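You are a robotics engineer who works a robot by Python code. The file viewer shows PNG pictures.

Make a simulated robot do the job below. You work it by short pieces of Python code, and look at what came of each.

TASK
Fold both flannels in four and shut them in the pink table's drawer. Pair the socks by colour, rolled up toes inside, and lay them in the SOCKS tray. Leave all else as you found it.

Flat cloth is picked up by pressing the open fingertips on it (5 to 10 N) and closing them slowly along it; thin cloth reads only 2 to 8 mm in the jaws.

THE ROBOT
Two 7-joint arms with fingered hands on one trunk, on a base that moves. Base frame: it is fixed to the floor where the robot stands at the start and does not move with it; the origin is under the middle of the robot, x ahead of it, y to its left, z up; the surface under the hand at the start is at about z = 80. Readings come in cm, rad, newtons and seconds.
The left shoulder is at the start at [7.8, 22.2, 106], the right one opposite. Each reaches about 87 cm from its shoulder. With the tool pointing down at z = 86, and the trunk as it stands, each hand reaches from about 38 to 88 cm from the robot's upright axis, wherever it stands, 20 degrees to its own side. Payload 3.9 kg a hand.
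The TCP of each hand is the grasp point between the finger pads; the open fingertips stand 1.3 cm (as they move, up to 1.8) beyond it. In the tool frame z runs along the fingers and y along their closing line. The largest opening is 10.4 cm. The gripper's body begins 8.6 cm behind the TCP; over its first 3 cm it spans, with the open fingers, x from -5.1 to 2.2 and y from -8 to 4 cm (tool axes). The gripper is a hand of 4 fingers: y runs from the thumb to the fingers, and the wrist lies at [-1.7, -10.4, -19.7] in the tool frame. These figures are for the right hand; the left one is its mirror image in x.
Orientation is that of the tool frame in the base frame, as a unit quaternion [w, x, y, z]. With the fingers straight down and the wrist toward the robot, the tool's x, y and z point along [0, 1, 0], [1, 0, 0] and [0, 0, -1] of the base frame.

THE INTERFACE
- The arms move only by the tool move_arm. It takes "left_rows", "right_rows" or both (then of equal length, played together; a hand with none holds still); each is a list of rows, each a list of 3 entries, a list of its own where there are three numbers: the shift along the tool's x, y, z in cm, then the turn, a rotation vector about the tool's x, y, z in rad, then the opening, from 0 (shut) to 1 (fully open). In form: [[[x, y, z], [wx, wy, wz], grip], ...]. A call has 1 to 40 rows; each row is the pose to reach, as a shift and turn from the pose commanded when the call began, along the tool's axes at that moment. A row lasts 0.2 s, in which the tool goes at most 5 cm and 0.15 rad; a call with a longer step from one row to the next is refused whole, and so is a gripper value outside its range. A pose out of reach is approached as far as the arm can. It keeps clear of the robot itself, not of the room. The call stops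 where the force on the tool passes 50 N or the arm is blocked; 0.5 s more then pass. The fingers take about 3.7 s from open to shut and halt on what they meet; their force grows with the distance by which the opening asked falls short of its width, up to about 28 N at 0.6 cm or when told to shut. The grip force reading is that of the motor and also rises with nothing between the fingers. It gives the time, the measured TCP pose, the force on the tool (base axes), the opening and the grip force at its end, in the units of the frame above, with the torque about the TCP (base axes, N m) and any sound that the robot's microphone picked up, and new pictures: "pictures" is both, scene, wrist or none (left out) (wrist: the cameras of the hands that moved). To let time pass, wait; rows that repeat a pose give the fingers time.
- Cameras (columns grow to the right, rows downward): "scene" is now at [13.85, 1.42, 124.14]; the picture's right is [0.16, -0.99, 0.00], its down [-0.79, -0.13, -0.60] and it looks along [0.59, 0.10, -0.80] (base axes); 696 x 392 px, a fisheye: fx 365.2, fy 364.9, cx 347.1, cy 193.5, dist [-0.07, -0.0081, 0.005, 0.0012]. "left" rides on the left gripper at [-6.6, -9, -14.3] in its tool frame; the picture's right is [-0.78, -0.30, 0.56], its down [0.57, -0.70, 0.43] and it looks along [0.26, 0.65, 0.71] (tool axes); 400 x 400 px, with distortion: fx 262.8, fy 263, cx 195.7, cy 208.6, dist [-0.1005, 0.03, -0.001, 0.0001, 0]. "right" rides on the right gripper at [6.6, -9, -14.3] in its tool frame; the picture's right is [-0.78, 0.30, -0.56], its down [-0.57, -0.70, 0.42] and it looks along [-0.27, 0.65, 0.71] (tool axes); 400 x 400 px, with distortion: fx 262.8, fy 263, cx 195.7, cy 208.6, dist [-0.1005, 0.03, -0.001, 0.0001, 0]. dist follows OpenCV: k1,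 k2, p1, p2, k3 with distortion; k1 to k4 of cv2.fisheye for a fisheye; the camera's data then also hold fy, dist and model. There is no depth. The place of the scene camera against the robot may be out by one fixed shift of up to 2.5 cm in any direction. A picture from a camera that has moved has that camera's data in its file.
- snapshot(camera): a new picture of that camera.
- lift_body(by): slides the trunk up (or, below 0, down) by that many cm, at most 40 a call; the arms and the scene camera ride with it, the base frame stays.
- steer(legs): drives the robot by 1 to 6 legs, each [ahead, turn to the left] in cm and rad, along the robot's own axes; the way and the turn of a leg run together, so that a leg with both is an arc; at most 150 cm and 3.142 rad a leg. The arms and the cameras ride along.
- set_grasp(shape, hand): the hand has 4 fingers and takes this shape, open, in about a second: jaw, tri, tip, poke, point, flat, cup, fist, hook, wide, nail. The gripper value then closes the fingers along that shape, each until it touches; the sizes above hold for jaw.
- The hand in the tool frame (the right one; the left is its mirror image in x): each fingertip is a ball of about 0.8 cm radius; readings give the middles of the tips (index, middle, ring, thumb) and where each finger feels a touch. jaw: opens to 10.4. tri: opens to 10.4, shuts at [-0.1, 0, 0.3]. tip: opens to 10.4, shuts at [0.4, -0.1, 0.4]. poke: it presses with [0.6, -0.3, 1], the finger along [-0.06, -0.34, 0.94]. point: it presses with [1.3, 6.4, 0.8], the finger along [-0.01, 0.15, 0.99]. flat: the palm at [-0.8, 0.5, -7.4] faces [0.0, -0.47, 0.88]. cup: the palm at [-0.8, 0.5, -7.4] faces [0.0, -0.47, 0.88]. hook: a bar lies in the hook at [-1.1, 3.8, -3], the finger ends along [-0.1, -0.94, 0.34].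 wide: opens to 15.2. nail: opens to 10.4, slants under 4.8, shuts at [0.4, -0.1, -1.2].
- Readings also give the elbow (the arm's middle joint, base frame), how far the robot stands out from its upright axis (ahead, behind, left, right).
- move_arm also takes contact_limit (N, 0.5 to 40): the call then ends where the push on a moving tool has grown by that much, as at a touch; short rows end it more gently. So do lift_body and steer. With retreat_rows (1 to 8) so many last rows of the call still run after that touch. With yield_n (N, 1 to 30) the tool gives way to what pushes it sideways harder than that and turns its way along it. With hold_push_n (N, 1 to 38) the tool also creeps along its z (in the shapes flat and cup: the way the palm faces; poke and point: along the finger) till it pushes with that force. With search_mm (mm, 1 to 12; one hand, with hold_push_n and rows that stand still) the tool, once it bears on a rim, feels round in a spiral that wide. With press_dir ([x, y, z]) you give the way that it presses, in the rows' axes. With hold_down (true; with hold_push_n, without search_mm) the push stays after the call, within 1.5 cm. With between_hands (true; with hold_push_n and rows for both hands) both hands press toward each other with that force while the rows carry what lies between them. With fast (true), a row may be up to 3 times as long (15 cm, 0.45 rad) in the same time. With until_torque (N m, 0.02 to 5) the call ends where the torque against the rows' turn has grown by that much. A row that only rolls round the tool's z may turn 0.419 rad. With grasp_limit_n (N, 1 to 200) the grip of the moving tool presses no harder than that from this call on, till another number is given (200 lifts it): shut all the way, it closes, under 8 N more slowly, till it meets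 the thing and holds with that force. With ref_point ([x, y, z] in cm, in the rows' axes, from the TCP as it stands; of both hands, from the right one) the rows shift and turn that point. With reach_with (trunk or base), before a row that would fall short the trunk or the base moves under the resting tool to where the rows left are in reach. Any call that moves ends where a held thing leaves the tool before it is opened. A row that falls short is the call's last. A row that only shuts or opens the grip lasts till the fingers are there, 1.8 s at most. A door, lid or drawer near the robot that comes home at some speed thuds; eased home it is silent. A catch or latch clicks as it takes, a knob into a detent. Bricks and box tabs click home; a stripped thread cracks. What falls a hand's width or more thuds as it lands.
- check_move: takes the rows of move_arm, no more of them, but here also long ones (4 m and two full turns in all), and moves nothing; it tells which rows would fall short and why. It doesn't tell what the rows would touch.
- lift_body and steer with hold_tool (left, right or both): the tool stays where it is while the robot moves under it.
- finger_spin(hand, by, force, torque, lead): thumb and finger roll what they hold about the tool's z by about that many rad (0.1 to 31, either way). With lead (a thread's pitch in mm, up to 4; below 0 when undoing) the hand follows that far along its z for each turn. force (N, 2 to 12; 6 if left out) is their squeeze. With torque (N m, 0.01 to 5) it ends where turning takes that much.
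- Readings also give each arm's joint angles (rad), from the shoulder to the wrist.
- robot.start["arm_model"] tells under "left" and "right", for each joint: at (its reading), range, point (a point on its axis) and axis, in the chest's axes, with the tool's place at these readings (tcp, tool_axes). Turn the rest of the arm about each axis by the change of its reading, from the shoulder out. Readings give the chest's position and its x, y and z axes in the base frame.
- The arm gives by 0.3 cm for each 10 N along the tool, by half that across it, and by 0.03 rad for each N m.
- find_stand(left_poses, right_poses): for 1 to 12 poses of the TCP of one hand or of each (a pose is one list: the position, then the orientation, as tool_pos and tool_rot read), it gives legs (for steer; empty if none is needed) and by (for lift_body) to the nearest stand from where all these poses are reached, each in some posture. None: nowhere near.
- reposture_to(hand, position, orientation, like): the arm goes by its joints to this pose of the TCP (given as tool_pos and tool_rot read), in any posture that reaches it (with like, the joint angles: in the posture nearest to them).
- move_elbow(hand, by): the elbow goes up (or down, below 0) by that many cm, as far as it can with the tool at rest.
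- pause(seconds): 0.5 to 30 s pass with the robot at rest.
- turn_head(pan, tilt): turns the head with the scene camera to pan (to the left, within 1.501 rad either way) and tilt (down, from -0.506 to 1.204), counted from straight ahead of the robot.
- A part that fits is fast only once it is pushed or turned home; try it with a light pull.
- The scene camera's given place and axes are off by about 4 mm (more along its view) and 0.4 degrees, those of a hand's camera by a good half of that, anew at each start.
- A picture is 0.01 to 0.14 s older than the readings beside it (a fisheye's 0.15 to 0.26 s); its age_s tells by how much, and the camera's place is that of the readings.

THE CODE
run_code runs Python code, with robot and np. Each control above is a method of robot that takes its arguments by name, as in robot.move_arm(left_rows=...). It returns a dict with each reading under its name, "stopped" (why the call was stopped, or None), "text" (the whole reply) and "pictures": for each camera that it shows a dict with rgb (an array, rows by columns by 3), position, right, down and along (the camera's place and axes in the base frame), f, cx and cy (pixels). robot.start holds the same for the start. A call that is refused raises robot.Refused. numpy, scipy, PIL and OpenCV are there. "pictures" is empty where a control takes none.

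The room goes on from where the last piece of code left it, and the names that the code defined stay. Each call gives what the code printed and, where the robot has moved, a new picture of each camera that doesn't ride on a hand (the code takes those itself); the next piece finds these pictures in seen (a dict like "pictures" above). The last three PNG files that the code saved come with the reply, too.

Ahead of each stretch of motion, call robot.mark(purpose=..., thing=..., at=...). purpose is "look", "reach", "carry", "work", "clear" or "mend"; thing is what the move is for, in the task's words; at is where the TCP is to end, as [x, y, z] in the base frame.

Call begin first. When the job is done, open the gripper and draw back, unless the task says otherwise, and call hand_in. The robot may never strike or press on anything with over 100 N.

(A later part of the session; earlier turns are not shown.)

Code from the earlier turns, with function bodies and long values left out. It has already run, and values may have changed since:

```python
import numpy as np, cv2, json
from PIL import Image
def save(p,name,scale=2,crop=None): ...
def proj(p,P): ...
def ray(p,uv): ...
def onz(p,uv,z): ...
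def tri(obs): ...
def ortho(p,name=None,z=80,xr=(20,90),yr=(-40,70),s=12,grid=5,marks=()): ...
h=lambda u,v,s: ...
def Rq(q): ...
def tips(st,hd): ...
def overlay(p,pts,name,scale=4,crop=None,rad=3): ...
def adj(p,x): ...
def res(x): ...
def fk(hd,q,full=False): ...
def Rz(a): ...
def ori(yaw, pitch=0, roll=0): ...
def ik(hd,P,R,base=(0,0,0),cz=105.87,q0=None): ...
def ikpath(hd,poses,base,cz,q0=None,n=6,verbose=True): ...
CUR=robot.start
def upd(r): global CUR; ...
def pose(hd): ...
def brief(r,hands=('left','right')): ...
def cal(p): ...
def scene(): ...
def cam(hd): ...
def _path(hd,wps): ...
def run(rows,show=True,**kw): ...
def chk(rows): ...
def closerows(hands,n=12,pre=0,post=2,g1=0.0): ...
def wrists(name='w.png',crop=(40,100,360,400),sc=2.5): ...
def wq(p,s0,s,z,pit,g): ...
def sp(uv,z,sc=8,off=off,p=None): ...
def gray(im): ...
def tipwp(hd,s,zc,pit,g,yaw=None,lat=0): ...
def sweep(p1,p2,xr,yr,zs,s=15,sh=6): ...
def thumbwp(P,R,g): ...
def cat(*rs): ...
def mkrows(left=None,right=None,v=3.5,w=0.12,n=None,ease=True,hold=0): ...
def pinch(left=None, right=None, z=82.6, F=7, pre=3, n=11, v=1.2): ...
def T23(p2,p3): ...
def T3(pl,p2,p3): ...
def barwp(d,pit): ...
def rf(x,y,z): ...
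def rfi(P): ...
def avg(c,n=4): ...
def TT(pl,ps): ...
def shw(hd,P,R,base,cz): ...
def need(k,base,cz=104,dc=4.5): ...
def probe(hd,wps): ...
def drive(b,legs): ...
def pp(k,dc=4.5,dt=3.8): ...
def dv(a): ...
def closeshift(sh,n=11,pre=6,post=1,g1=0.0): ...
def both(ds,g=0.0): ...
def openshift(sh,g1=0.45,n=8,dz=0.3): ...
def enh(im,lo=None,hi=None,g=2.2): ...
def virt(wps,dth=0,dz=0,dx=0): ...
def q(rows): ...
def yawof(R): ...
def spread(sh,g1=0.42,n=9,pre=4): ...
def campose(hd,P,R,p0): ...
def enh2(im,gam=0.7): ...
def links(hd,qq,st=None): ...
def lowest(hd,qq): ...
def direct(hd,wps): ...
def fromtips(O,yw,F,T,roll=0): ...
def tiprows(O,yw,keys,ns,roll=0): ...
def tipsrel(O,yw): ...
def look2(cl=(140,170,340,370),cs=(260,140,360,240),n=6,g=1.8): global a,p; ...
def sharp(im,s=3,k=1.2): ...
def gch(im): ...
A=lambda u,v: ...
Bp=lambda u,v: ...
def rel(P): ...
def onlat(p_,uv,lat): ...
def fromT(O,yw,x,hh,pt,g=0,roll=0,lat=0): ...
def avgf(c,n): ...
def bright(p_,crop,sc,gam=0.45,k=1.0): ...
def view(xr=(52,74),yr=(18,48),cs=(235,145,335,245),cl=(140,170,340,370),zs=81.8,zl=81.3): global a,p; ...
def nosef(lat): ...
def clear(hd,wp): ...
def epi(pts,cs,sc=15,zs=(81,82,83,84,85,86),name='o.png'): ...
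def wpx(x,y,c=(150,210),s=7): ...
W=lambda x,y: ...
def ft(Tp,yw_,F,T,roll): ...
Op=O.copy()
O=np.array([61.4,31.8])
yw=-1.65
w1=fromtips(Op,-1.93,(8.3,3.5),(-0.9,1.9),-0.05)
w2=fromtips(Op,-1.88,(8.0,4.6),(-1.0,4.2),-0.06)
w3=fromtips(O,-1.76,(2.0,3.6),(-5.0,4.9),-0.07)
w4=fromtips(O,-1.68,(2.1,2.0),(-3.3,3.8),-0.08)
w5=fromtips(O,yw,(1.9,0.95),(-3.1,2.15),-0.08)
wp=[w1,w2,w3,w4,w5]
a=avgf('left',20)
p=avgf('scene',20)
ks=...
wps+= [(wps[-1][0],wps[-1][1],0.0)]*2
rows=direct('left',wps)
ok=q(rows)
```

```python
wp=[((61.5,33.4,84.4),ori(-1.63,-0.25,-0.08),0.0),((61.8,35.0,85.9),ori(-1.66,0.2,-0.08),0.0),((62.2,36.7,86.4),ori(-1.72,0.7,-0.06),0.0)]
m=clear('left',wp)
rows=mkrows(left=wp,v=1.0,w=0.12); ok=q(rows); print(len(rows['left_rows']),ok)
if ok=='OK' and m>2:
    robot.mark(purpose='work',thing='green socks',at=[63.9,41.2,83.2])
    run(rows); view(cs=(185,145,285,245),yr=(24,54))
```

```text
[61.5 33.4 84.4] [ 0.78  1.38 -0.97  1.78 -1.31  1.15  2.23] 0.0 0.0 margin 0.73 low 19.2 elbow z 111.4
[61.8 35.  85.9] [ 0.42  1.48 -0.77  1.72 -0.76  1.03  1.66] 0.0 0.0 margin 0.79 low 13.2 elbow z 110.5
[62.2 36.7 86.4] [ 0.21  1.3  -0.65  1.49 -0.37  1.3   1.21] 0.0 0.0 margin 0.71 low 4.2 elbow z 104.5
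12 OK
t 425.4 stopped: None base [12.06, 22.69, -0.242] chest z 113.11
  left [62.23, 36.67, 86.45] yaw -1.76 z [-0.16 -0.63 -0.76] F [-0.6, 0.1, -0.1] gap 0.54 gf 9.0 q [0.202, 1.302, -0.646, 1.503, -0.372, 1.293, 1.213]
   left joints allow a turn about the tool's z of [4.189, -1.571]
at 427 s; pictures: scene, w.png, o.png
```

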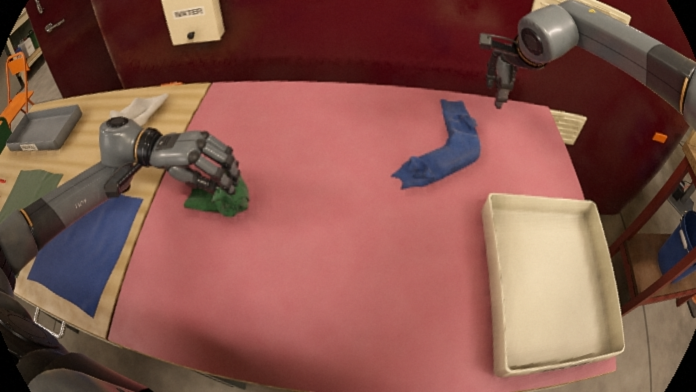

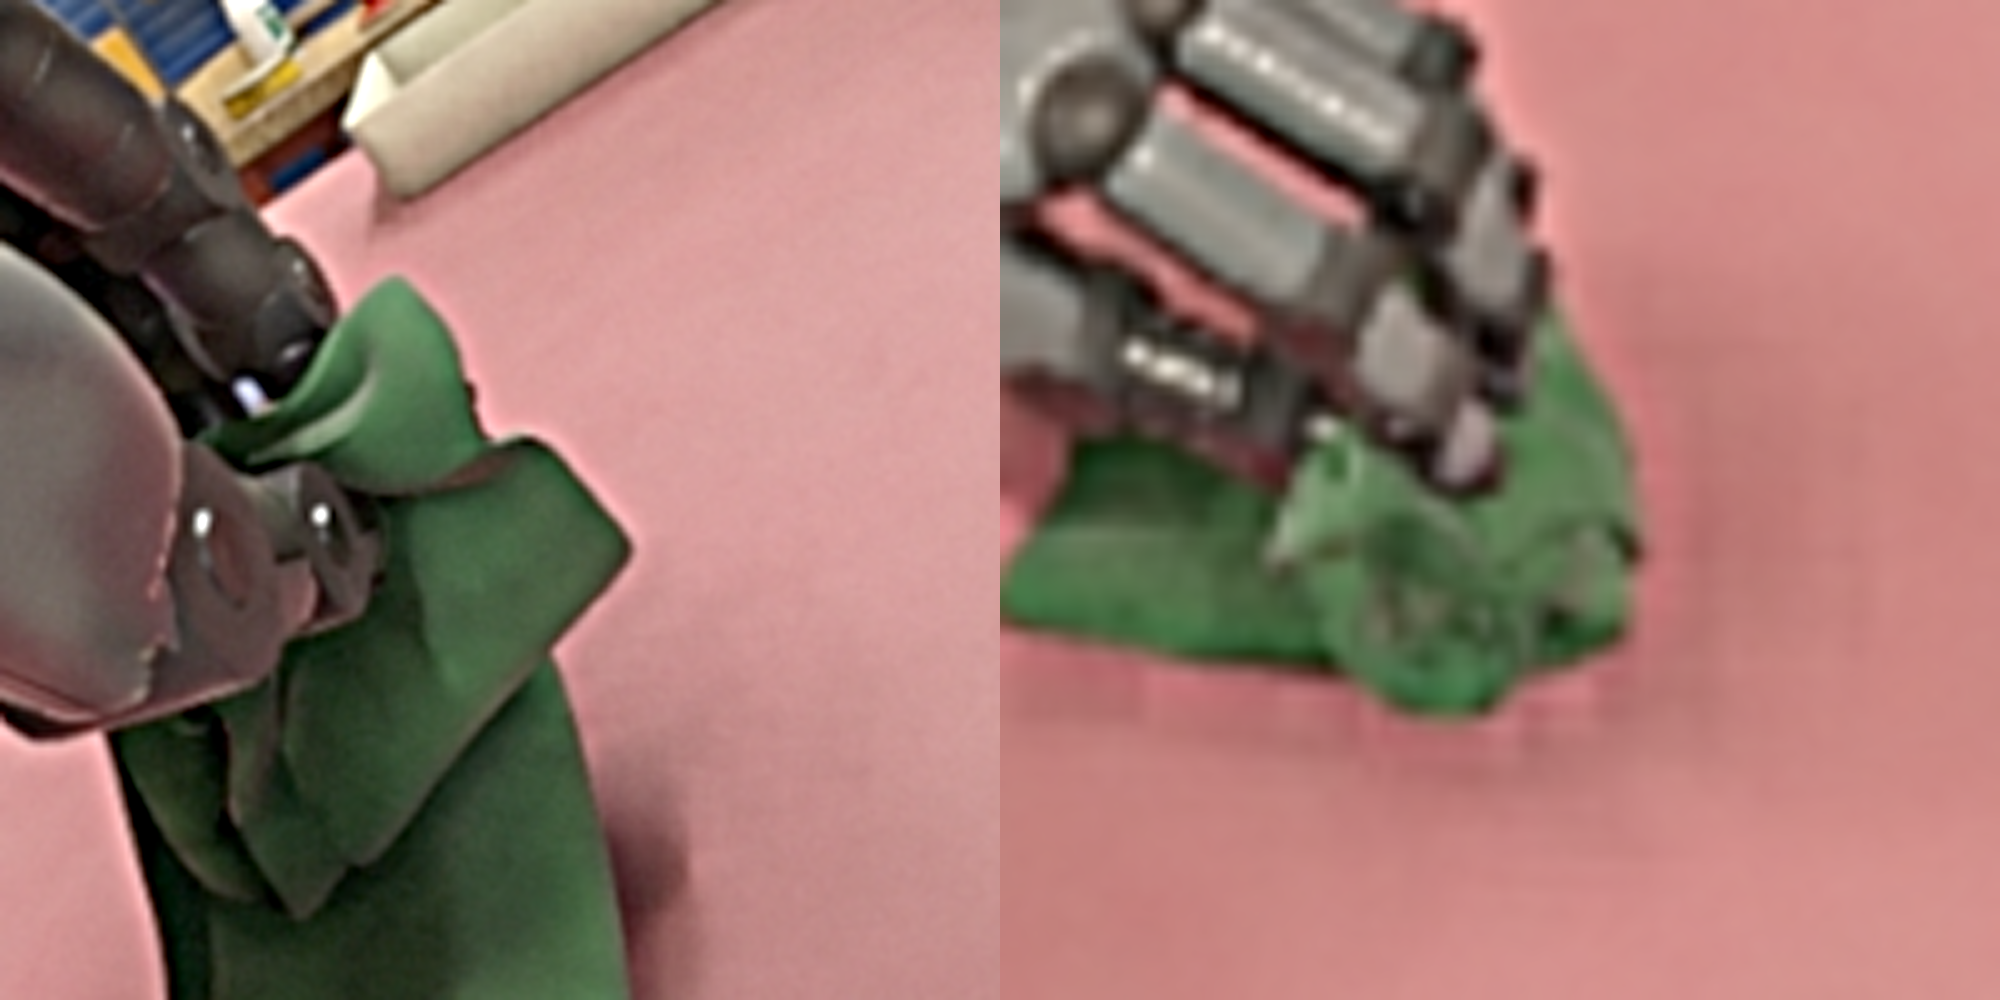

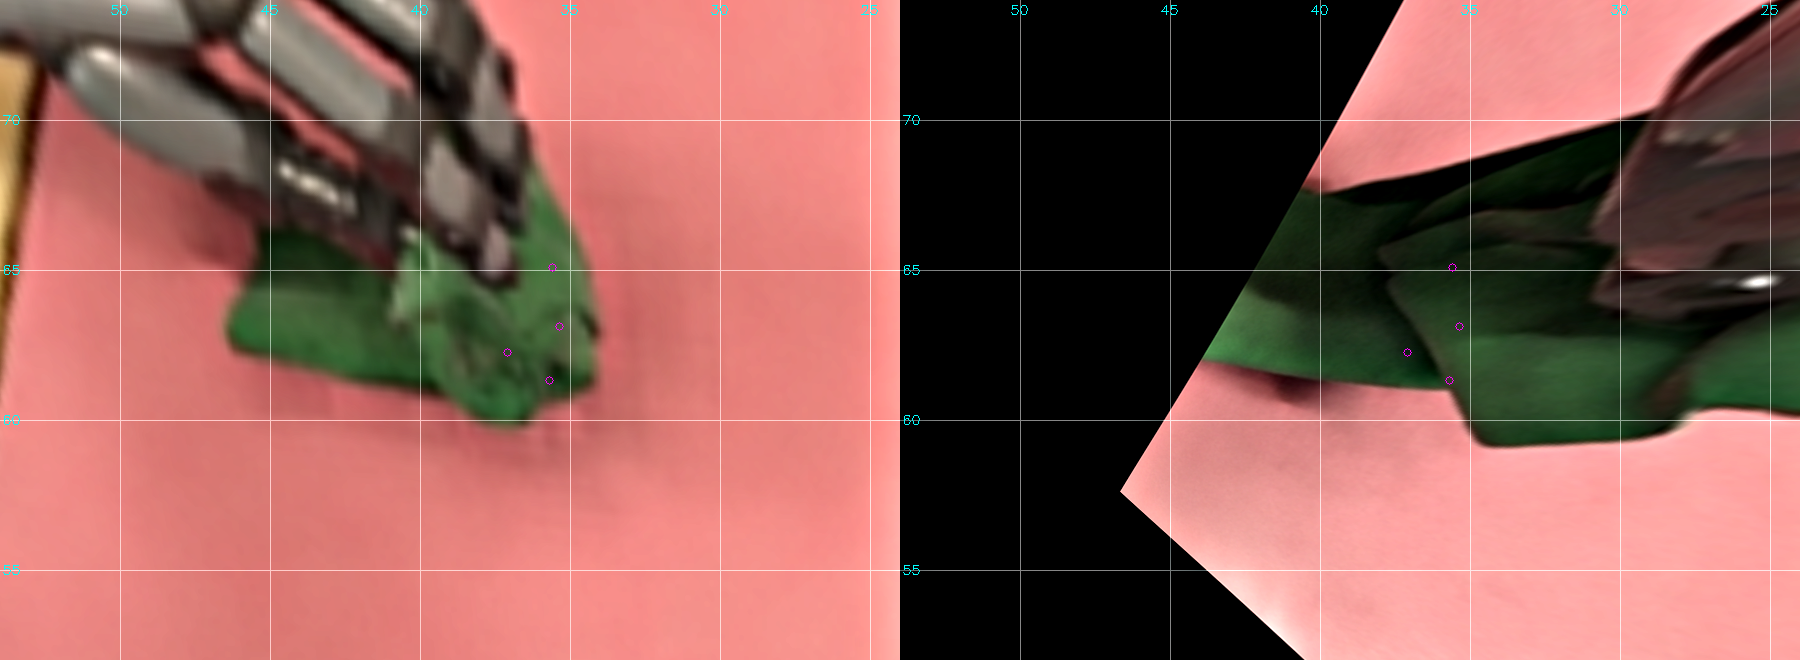

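```python
wp=[((62.9,36.9,85.6),ori(-1.72,0.71,-0.06),0.0),((63.3,37.9,84.8),ori(-1.72,0.68,-0.05),0.0),((63.7,40.0,84.5),ori(-1.73,0.66,-0.04),0.0),((63.9,41.7,83.8),ori(-1.73,0.62,-0.04),0.0),((64.0,42.2,83.2),ori(-1.73,0.59,-0.04),0.0)]
m=clear('left',wp)
rows=mkrows(left=wp,v=0.8,w=0.08); ok=q(rows); print(len(rows['left_rows']),ok)
if ok=='OK' and m>2:
    run(rows); view(cs=(165,145,265,245),yr=(24,54))
```

```text
[62.9 36.9 85.6] [ 0.23  1.27 -0.67  1.44 -0.38  1.32  1.2 ] 0.0 0.0 margin 0.68 low 3.2 elbow z 103.7
[63.3 37.9 84.8] [ 0.24  1.27 -0.68  1.41 -0.4   1.33  1.19] 0.0 0.0 margin 0.68 low 3.1 elbow z 103.9
[63.7 40.  84.5] [ 0.24  1.29 -0.68  1.36 -0.4   1.37  1.16] 0.0 0.0 margin 0.63 low 3.2 elbow z 104.2
[63.9 41.7 83.8] [ 0.24  1.3  -0.69  1.33 -0.42  1.39  1.15] 0.0 0.0 margin 0.61 low 3.4 elbow z 104.7
[64.  42.2 83.2] [ 0.25  1.31 -0.7   1.32 -0.44  1.39  1.15] 0.0 0.0 margin 0.62 low 3.4 elbow z 104.8
13 OK
t 429.4 stopped: None base [12.06, 22.69, -0.242] chest z 113.11
  left [64.0, 42.3, 83.19] yaw -1.75 z [-0.13 -0.54 -0.83] F [-0.6, 0.0, 0.5] gap 0.54 gf 9.2 q [0.246, 1.312, -0.695, 1.33, -0.436, 1.386, 1.15]
   left joints allow a turn about the tool's z of [4.189, -1.745]
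at 431 s; pictures: scene, w.png, o.png
```

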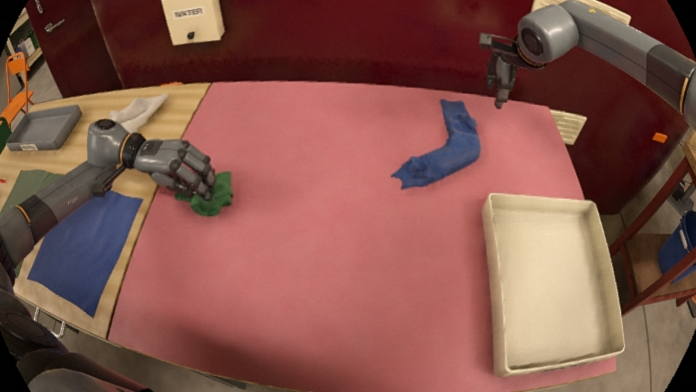

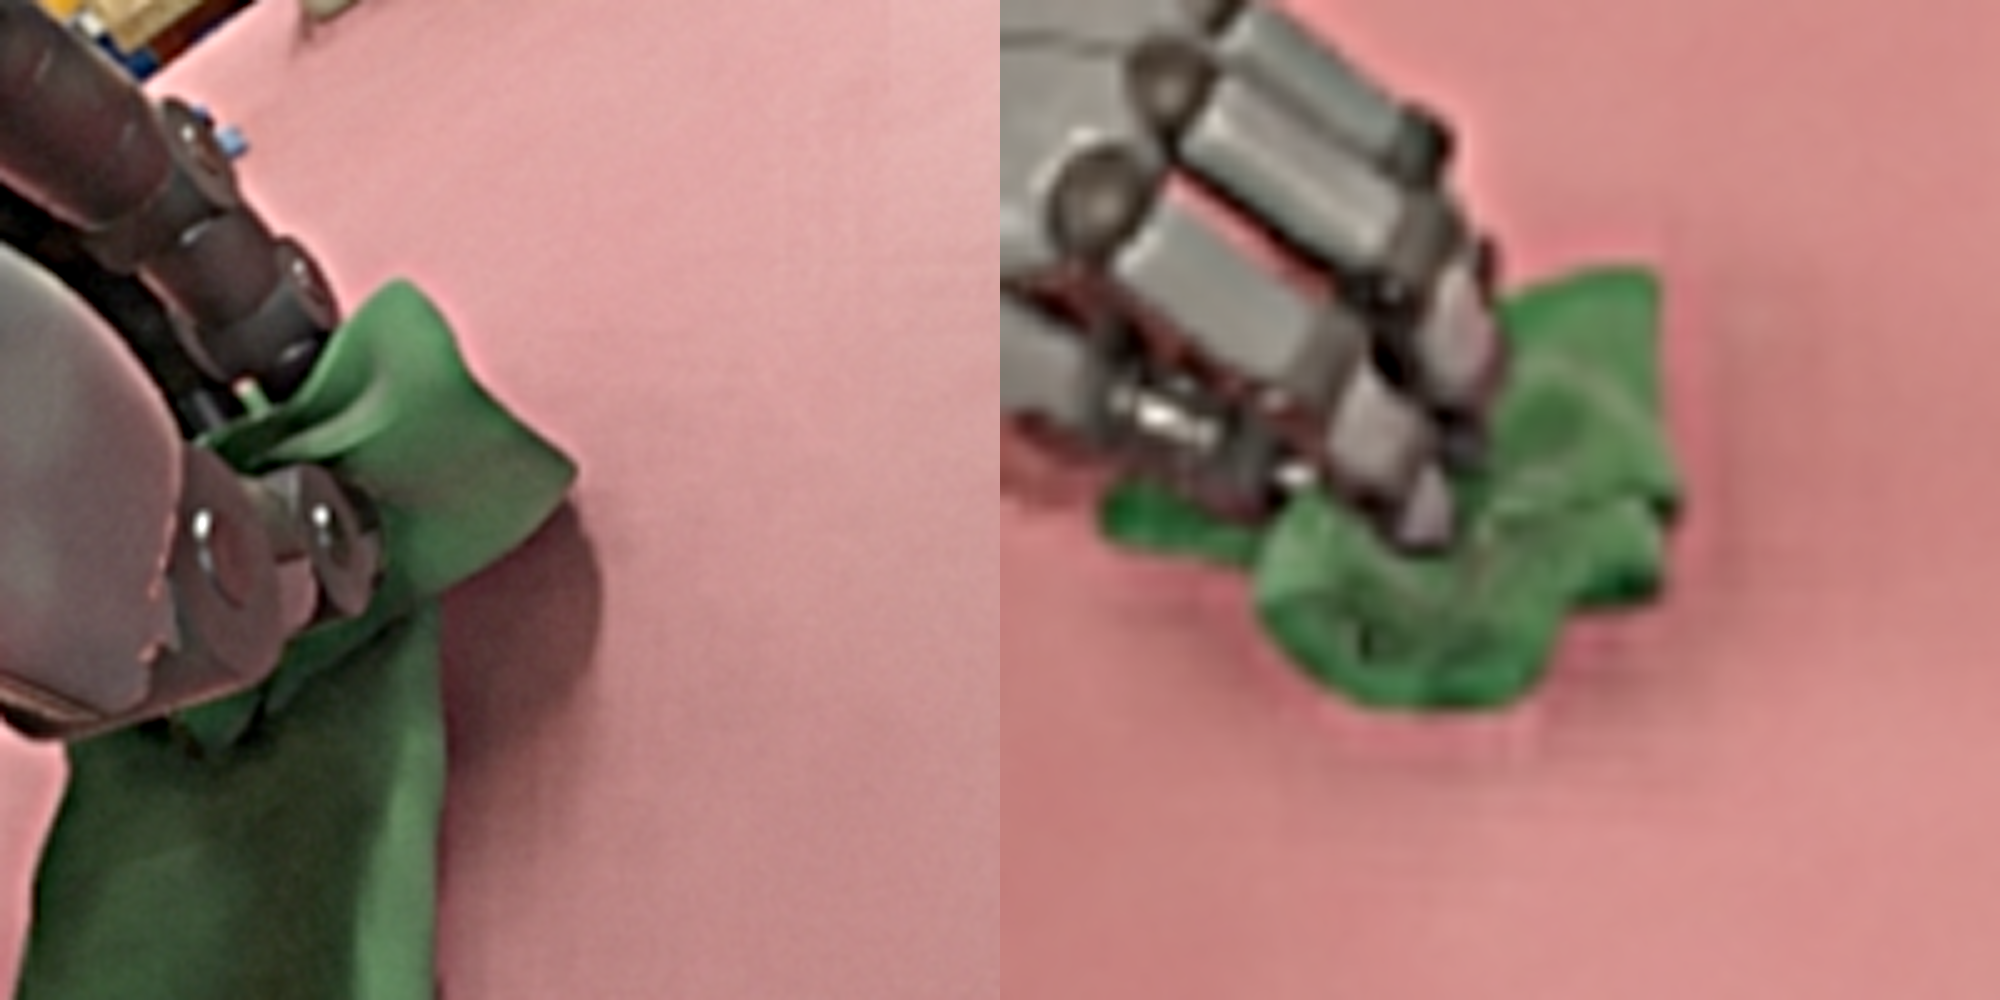

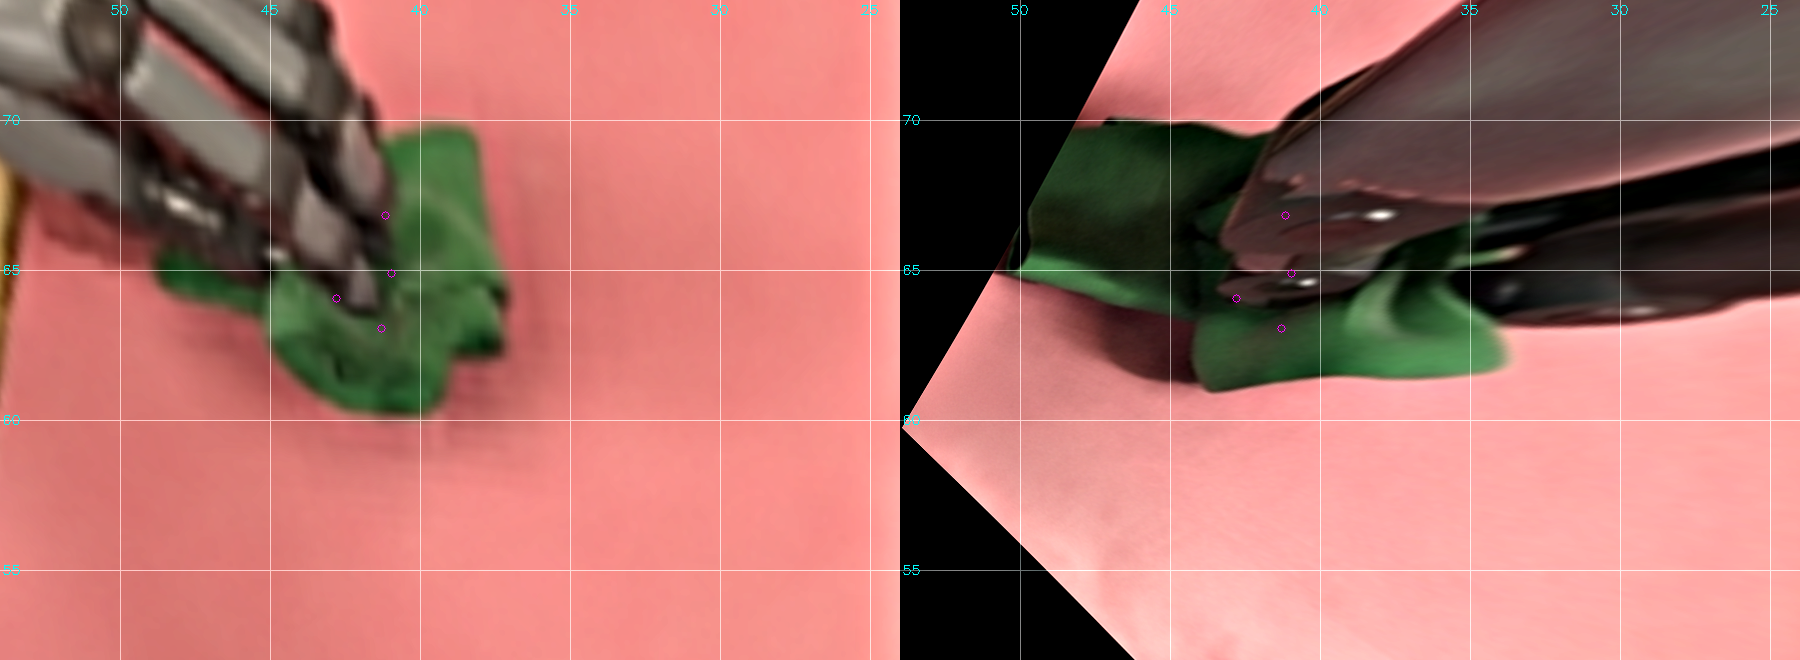

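```python
O=np.array([64.05,42.4]); yw=-1.78
print(tipsrel(O,yw))
keys=[((0.95,3.1),(-0.5,2.1)),((0.9,3.2),(-2.3,1.85)),((0.3,3.1),(-4.2,1.75)),((-0.3,2.9),(-5.8,1.8))]
wps=tiprows(O,yw,keys,[4,4,3],-0.04)
m=clear('left',wps[:1])
rows=direct('left',wps); ok=q(rows); print(ok)
if ok=='OK' and m>2:
    run(rows); view(cs=(165,145,265,245),yr=(28,58)); print(tipsrel(O,yw))
```

```text
[[1.27, -0.72, 3.24], [1.22, 1.13, 3.31], [0.62, 2.99, 3.05], [-0.38, -0.07, 2.37]]
[64.1 42.6 83.1] [ 0.3   1.32 -0.73  1.31 -0.5   1.41  1.17] 0.0 0.0 margin 0.6 low 4.7 elbow z 105.4
OK
t 436.7 stopped: None base [12.06, 22.69, -0.242] chest z 113.11
  left [64.72, 45.37, 82.95] yaw -1.79 z [-0.08 -0.18 -0.98] F [-0.5, -0.2, 0.5] gap 3.93 gf 0.0 q [0.363, 1.468, -0.761, 1.431, -0.705, 1.283, 1.307]
   left joints allow a turn about the tool's z of [4.538, -1.222]
[[-0.15, -0.87, 3.02], [-0.15, 1.22, 3.0], [-0.47, 3.22, 3.04], [-5.86, 0.05, 1.94]]
at 437 s; pictures: scene, w.png, o.png
```

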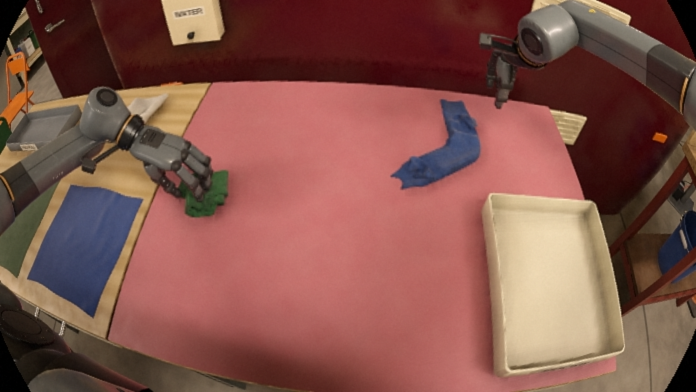

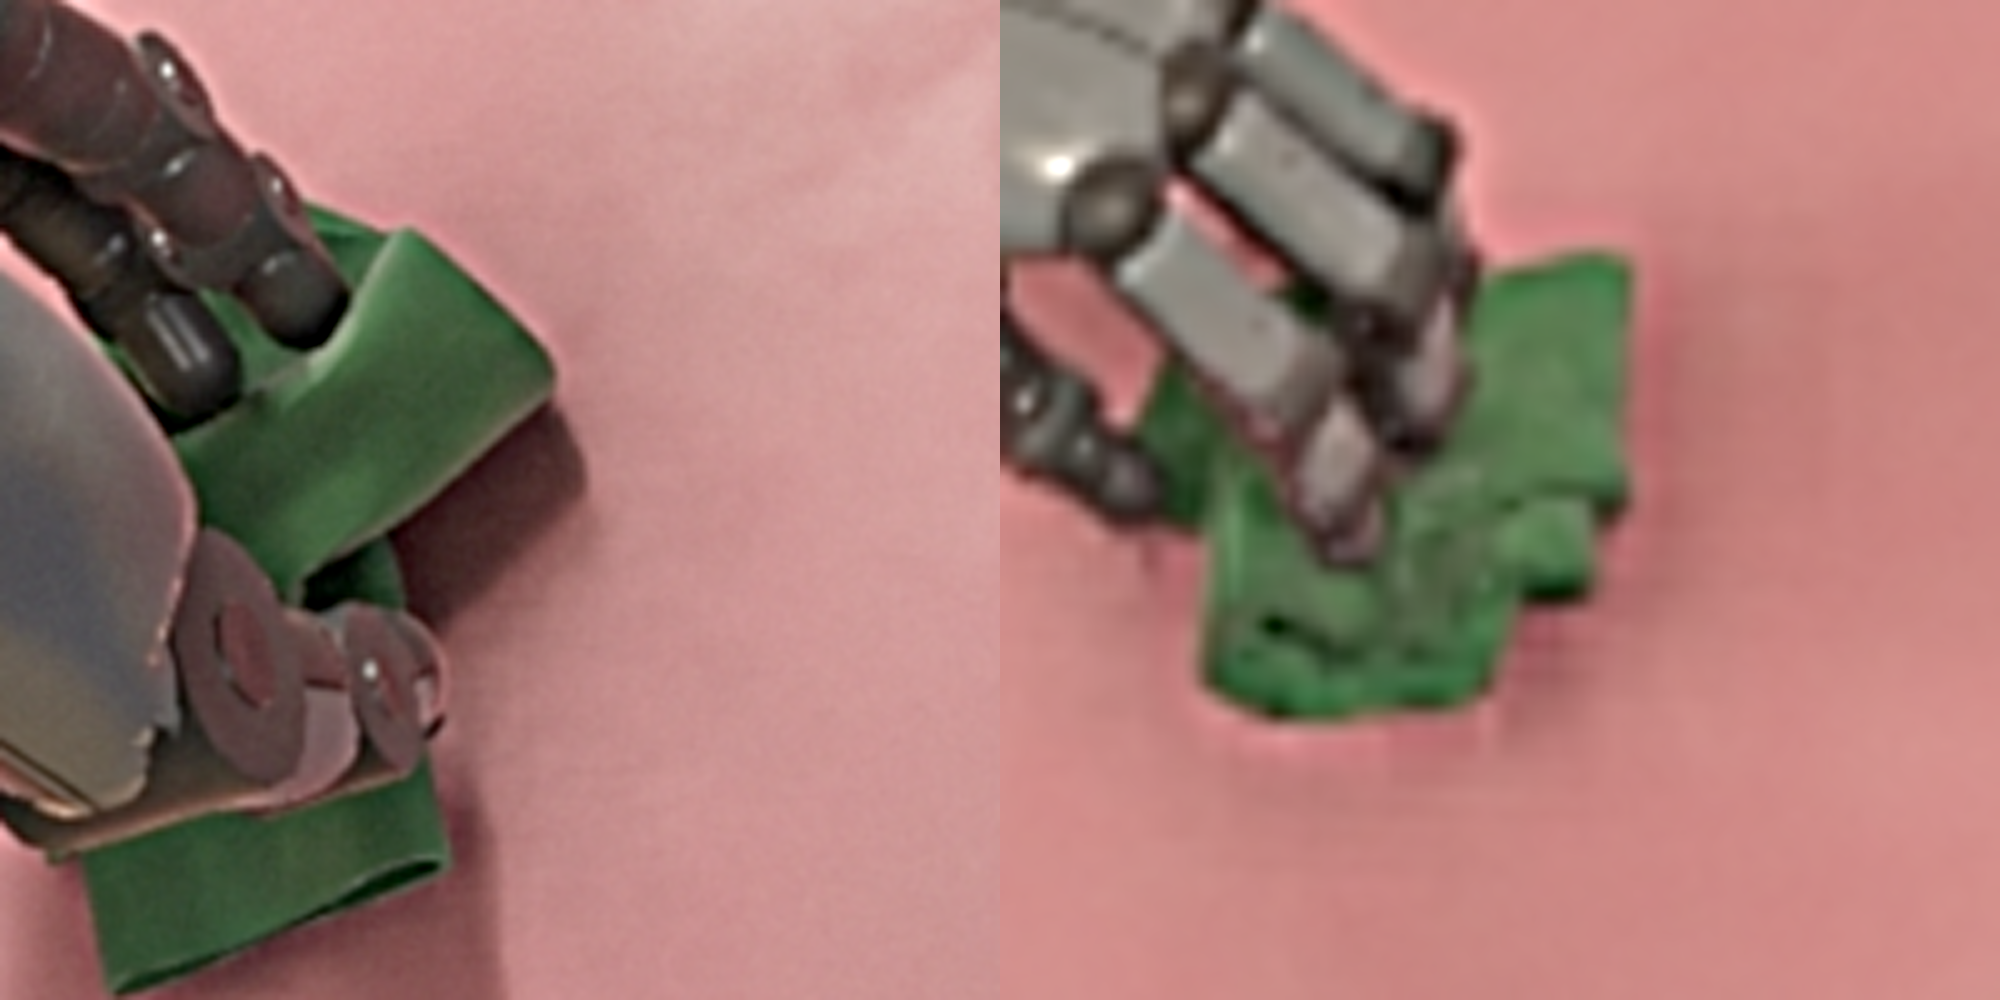

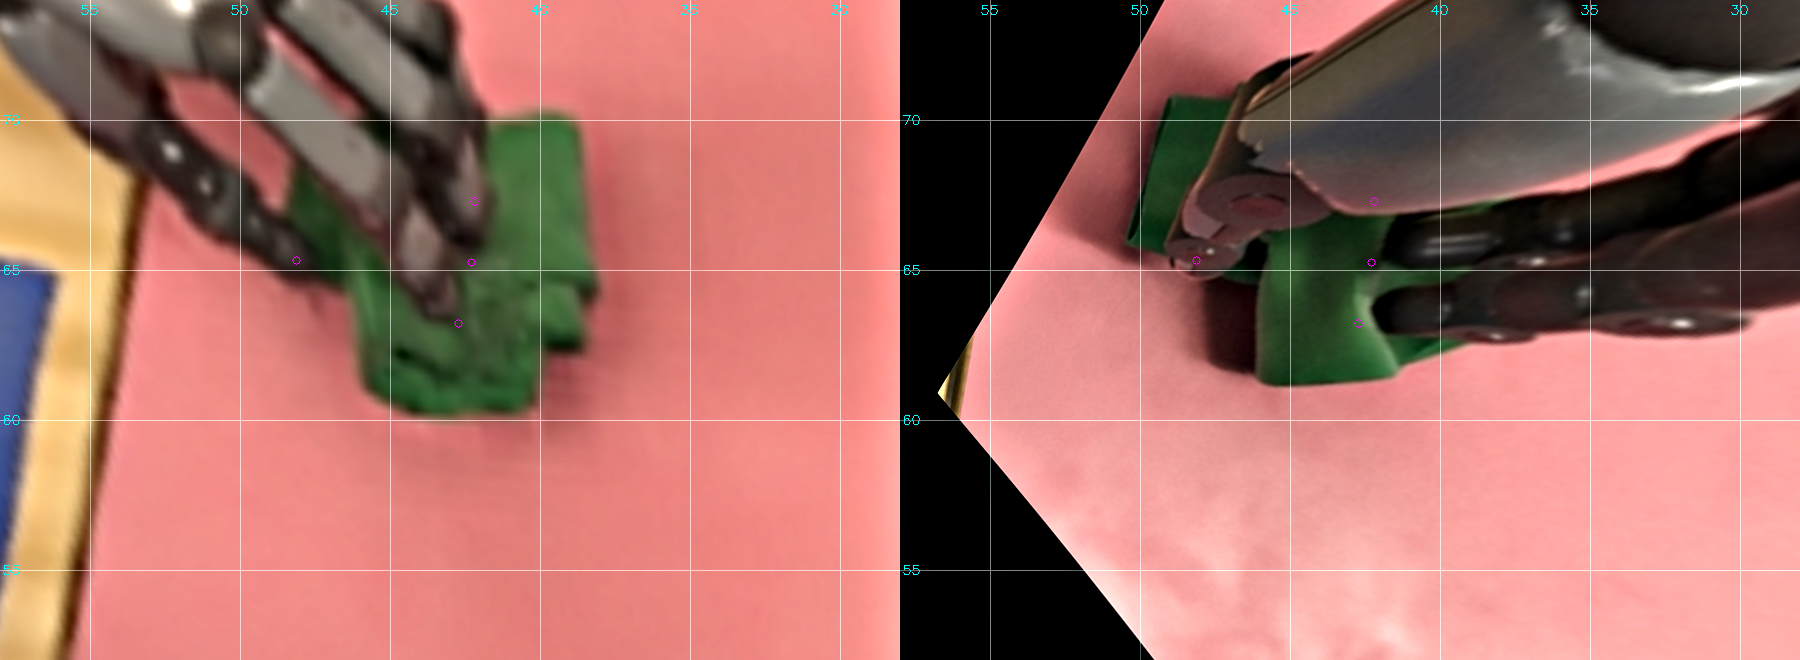

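```python
a=avgf('left',20); p=avgf('scene',40)
def lum(p_,crop,sc,k=2.0):
    x=p_['f32'][crop[1]:crop[3],crop[0]:crop[2]].astype(np.float32)
    y=0.299*x[...,0]+0.587*x[...,1]+0.114*x[...,2]
    y=cv2.resize(y,None,fx=sc,fy=sc,interpolation=cv2.INTER_LANCZOS4)
    y=y+k*(y-cv2.GaussianBlur(y,(0,0),sc*1.2))
    lo,hi=np.percentile(y,1),np.percentile(y,60)*1.1
    return np.repeat((((y-lo)/(hi-lo)).clip(0,1)*255).astype(np.uint8)[...,None],3,2)
Image.fromarray(np.hstack([bright(p,(178,168,236,222),17,0.6,1.5),lum(p,(178,168,236,222),17)])).save('w.png')
```

```text
at 437 s; pictures: w.png
```

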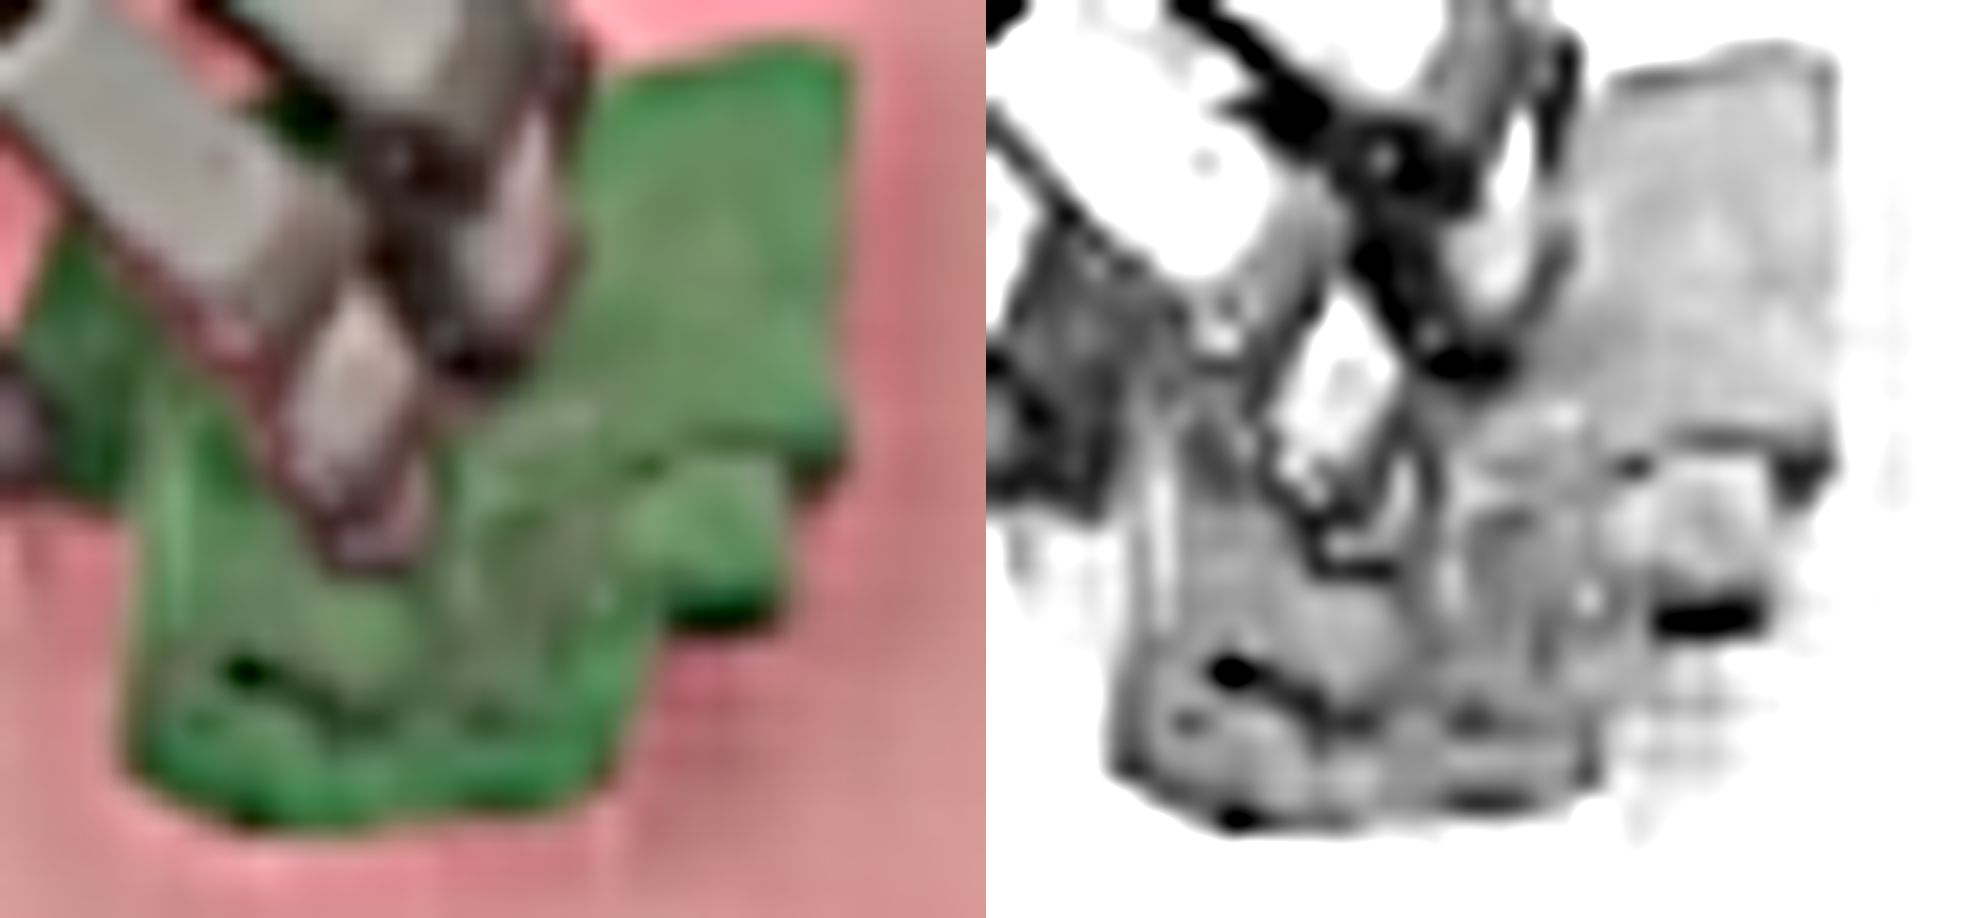

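```python
O=np.array([64.15,44.2]); yw=-1.62
print(tipsrel(O,yw))
wps=[fromtips(O,-1.73,(1.7,3.05),(-3.7,1.7),-0.04),fromtips(O,-1.67,(1.6,3.1),(-3.4,1.45),-0.04)]
keys=[((1.6,3.1),(-3.4,1.45)),((1.4,3.05),(-1.9,1.4)),((1.1,3.05),(-1.1,1.6))]
wps+=tiprows(O,yw,keys,[4,3],-0.04)
wps+=[(wps[-1][0]+[0,0,0.15],wps[-1][1],0.05),(wps[-1][0]+[0,0,0.3],wps[-1][1],0.0),(wps[-1][0]+[0,0,0.3],wps[-1][1],0.0)]
for w in wps: print(np.round(w[0],2),round(float(np.arccos(-w[1][2,2])),2),w[2])
m=clear('left',wps[-4:-3])
rows=direct('left',wps); ok=q(rows); print(ok)
if ok=='OK' and m>2:
    robot.mark(purpose='mend',thing='green socks',at=[66.4,40.3,83.0])
    run(rows,grasp_limit_n=9); view(cs=(165,145,265,245),yr=(28,58)); print(tipsrel(O,yw))
```

```text
[[1.51, -0.85, 3.02], [1.85, 1.21, 3.0], [1.85, 3.24, 3.04], [-3.98, 0.97, 1.94]]
[64.34 45.28 82.94] 0.25 0.377
[64.27 45.21 82.84] 0.32 0.348
[64.21 45.06 82.82] 0.35 0.309
[64.2  44.91 82.8 ] 0.38 0.271
[64.19 44.76 82.78] 0.42 0.233
[64.19 44.62 82.76] 0.47 0.196
[64.18 44.55 82.79] 0.5 0.162
[64.18 44.48 82.82] 0.54 0.128
[64.18 44.41 82.84] 0.58 0.095
[64.18 44.41 82.99] 0.58 0.05
[64.18 44.41 83.14] 0.58 0.0
[64.18 44.41 83.14] 0.58 0.0
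[64.2 44.4 82.8] [ 0.15  1.36 -0.65  1.36 -0.36  1.31  1.13] 0.0 0.0 margin 0.7 low 3.3 elbow z 105.9
OK
t 439.5 stopped: None base [12.06, 22.69, -0.242] chest z 113.11
  left [64.19, 44.42, 83.12] yaw -1.64 z [-0.07 -0.55 -0.83] F [-0.7, 0.0, 0.3] gap 1.38 gf 8.7 q [0.141, 1.372, -0.648, 1.372, -0.354, 1.309, 1.129]
   left joints allow a turn about the tool's z of [4.189, -3.84]
[[0.81, -0.75, 3.2], [0.97, 1.15, 3.31], [0.65, 3.02, 3.34], [-0.91, 0.04, 2.53]]
at 440 s; pictures: scene, w.png, o.png
```

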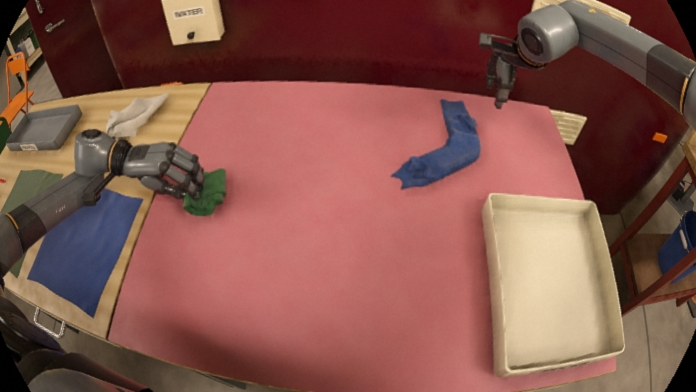

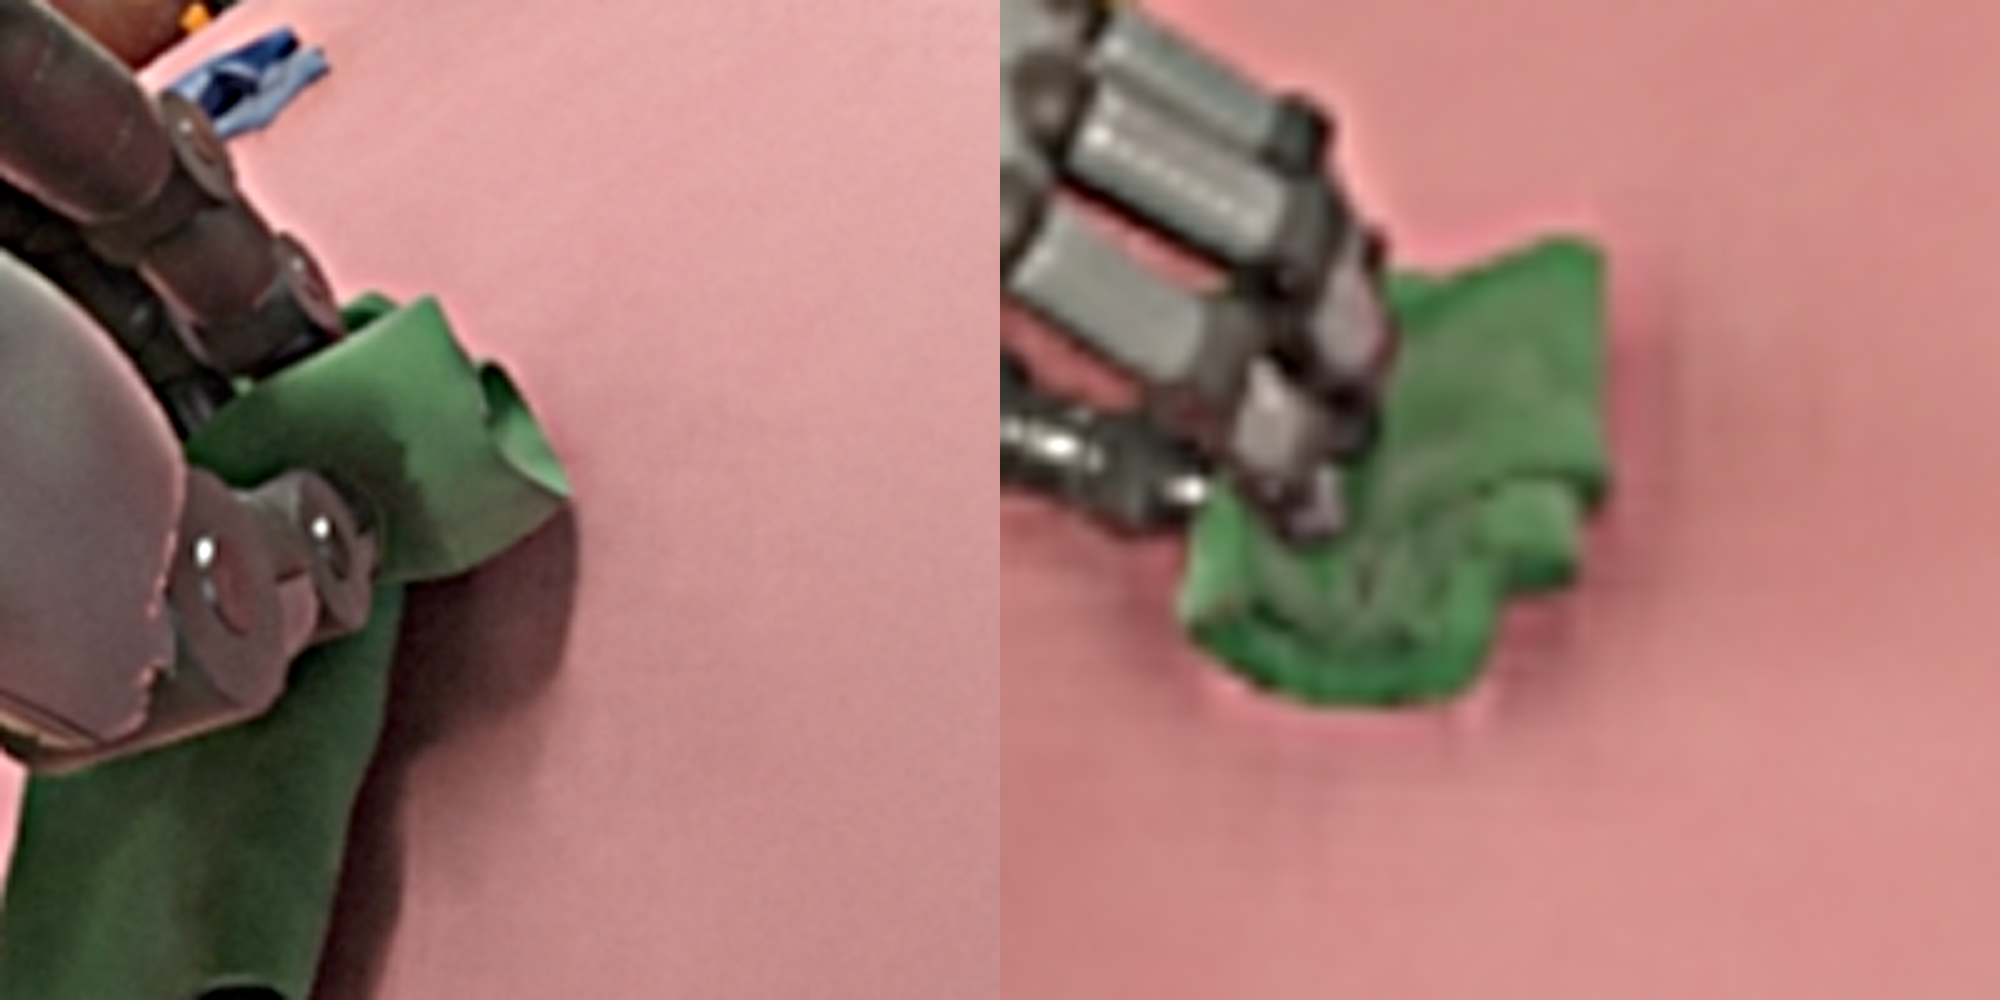

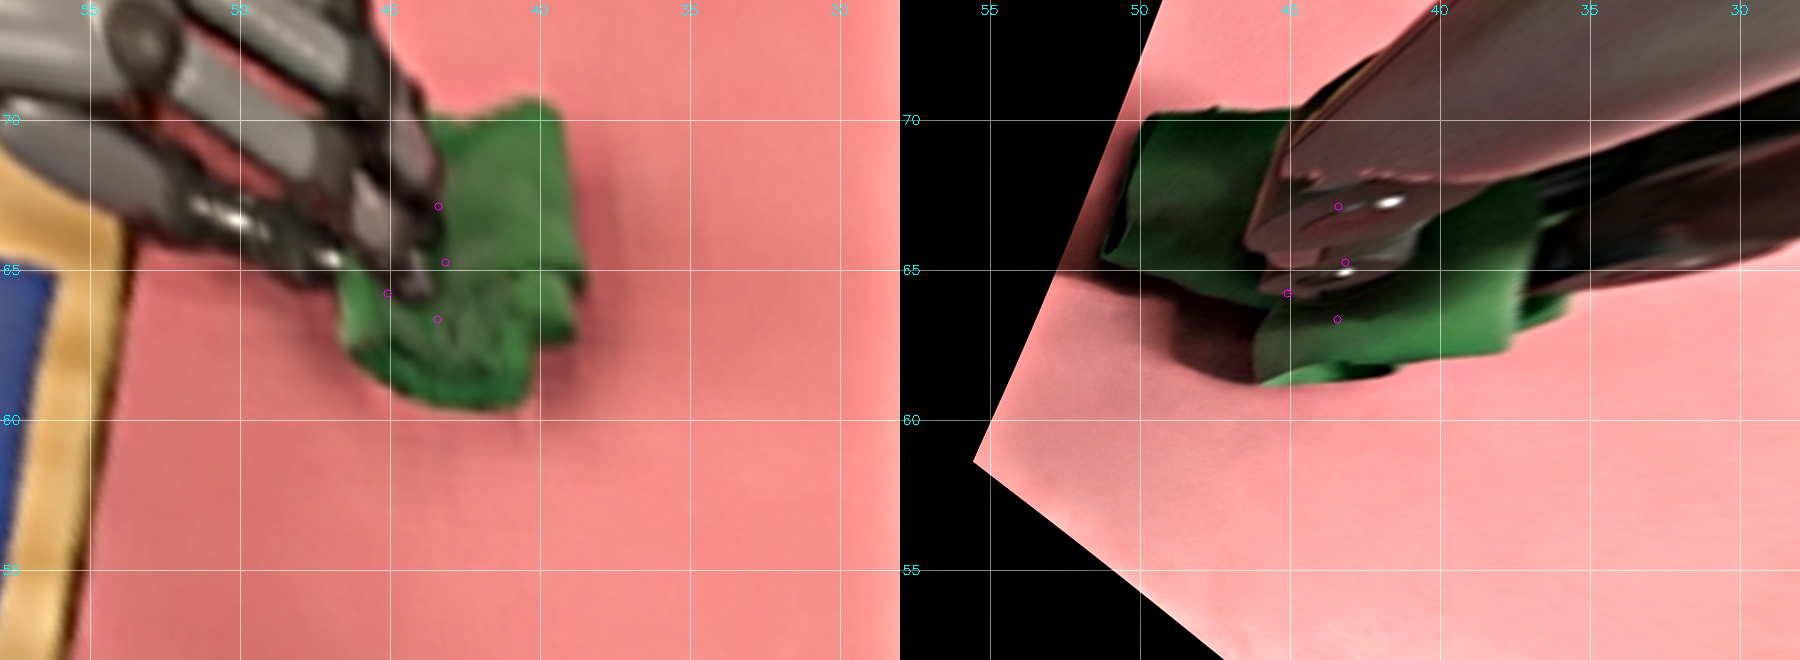

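```python
wp=[((64.3,44.0,84.3),ori(-1.68,0.64,-0.04),0.0),((65.3,42.5,84.7),ori(-1.88,0.65,-0.04),0.0),((66.3,41.2,84.3),ori(-2.06,0.63,-0.04),0.0),((66.4,41.3,83.2),ori(-2.08,0.56,-0.04),0.0)]
m=clear('left',wp)
rows=mkrows(left=wp,v=0.7,w=0.06); ok=q(rows); print(len(rows['left_rows']),ok)
if ok=='OK' and m>2:
    run(rows); view(cs=(170,140,270,240),yr=(28,58))
```

```text
[64.3 44.  84.3] [ 0.2   1.33 -0.67  1.31 -0.36  1.41  1.12] 0.0 0.0 margin 0.6 low 3.5 elbow z 105.3
[65.3 42.5 84.7] [ 0.43  1.21 -0.79  1.12 -0.47  1.63  1.12] 0.02 0.001 margin 0.38 low 3.8 elbow z 103.7
[66.3 41.2 84.3] [ 0.62  1.09 -0.89  0.92 -0.58  1.81  1.08] 0.02 0.0 margin 0.2 low 3.9 elbow z 102.9
[66.4 41.3 83.2] [ 0.64  1.09 -0.91  0.92 -0.63  1.78  1.06] 0.0 0.0 margin 0.23 low 4.3 elbow z 103.2
14 OK
t 442.8 stopped: None base [12.06, 22.69, -0.242] chest z 113.11
  left [66.39, 41.29, 83.22] yaw -2.11 z [-0.29 -0.44 -0.85] F [-0.5, 0.4, 0.7] gap 0.99 gf 9.2 q [0.627, 1.101, -0.906, 0.944, -0.635, 1.772, 1.066]
   left joints allow a turn about the tool's z of [4.189, -1.745]
at 443 s; pictures: scene, w.png, o.png
```

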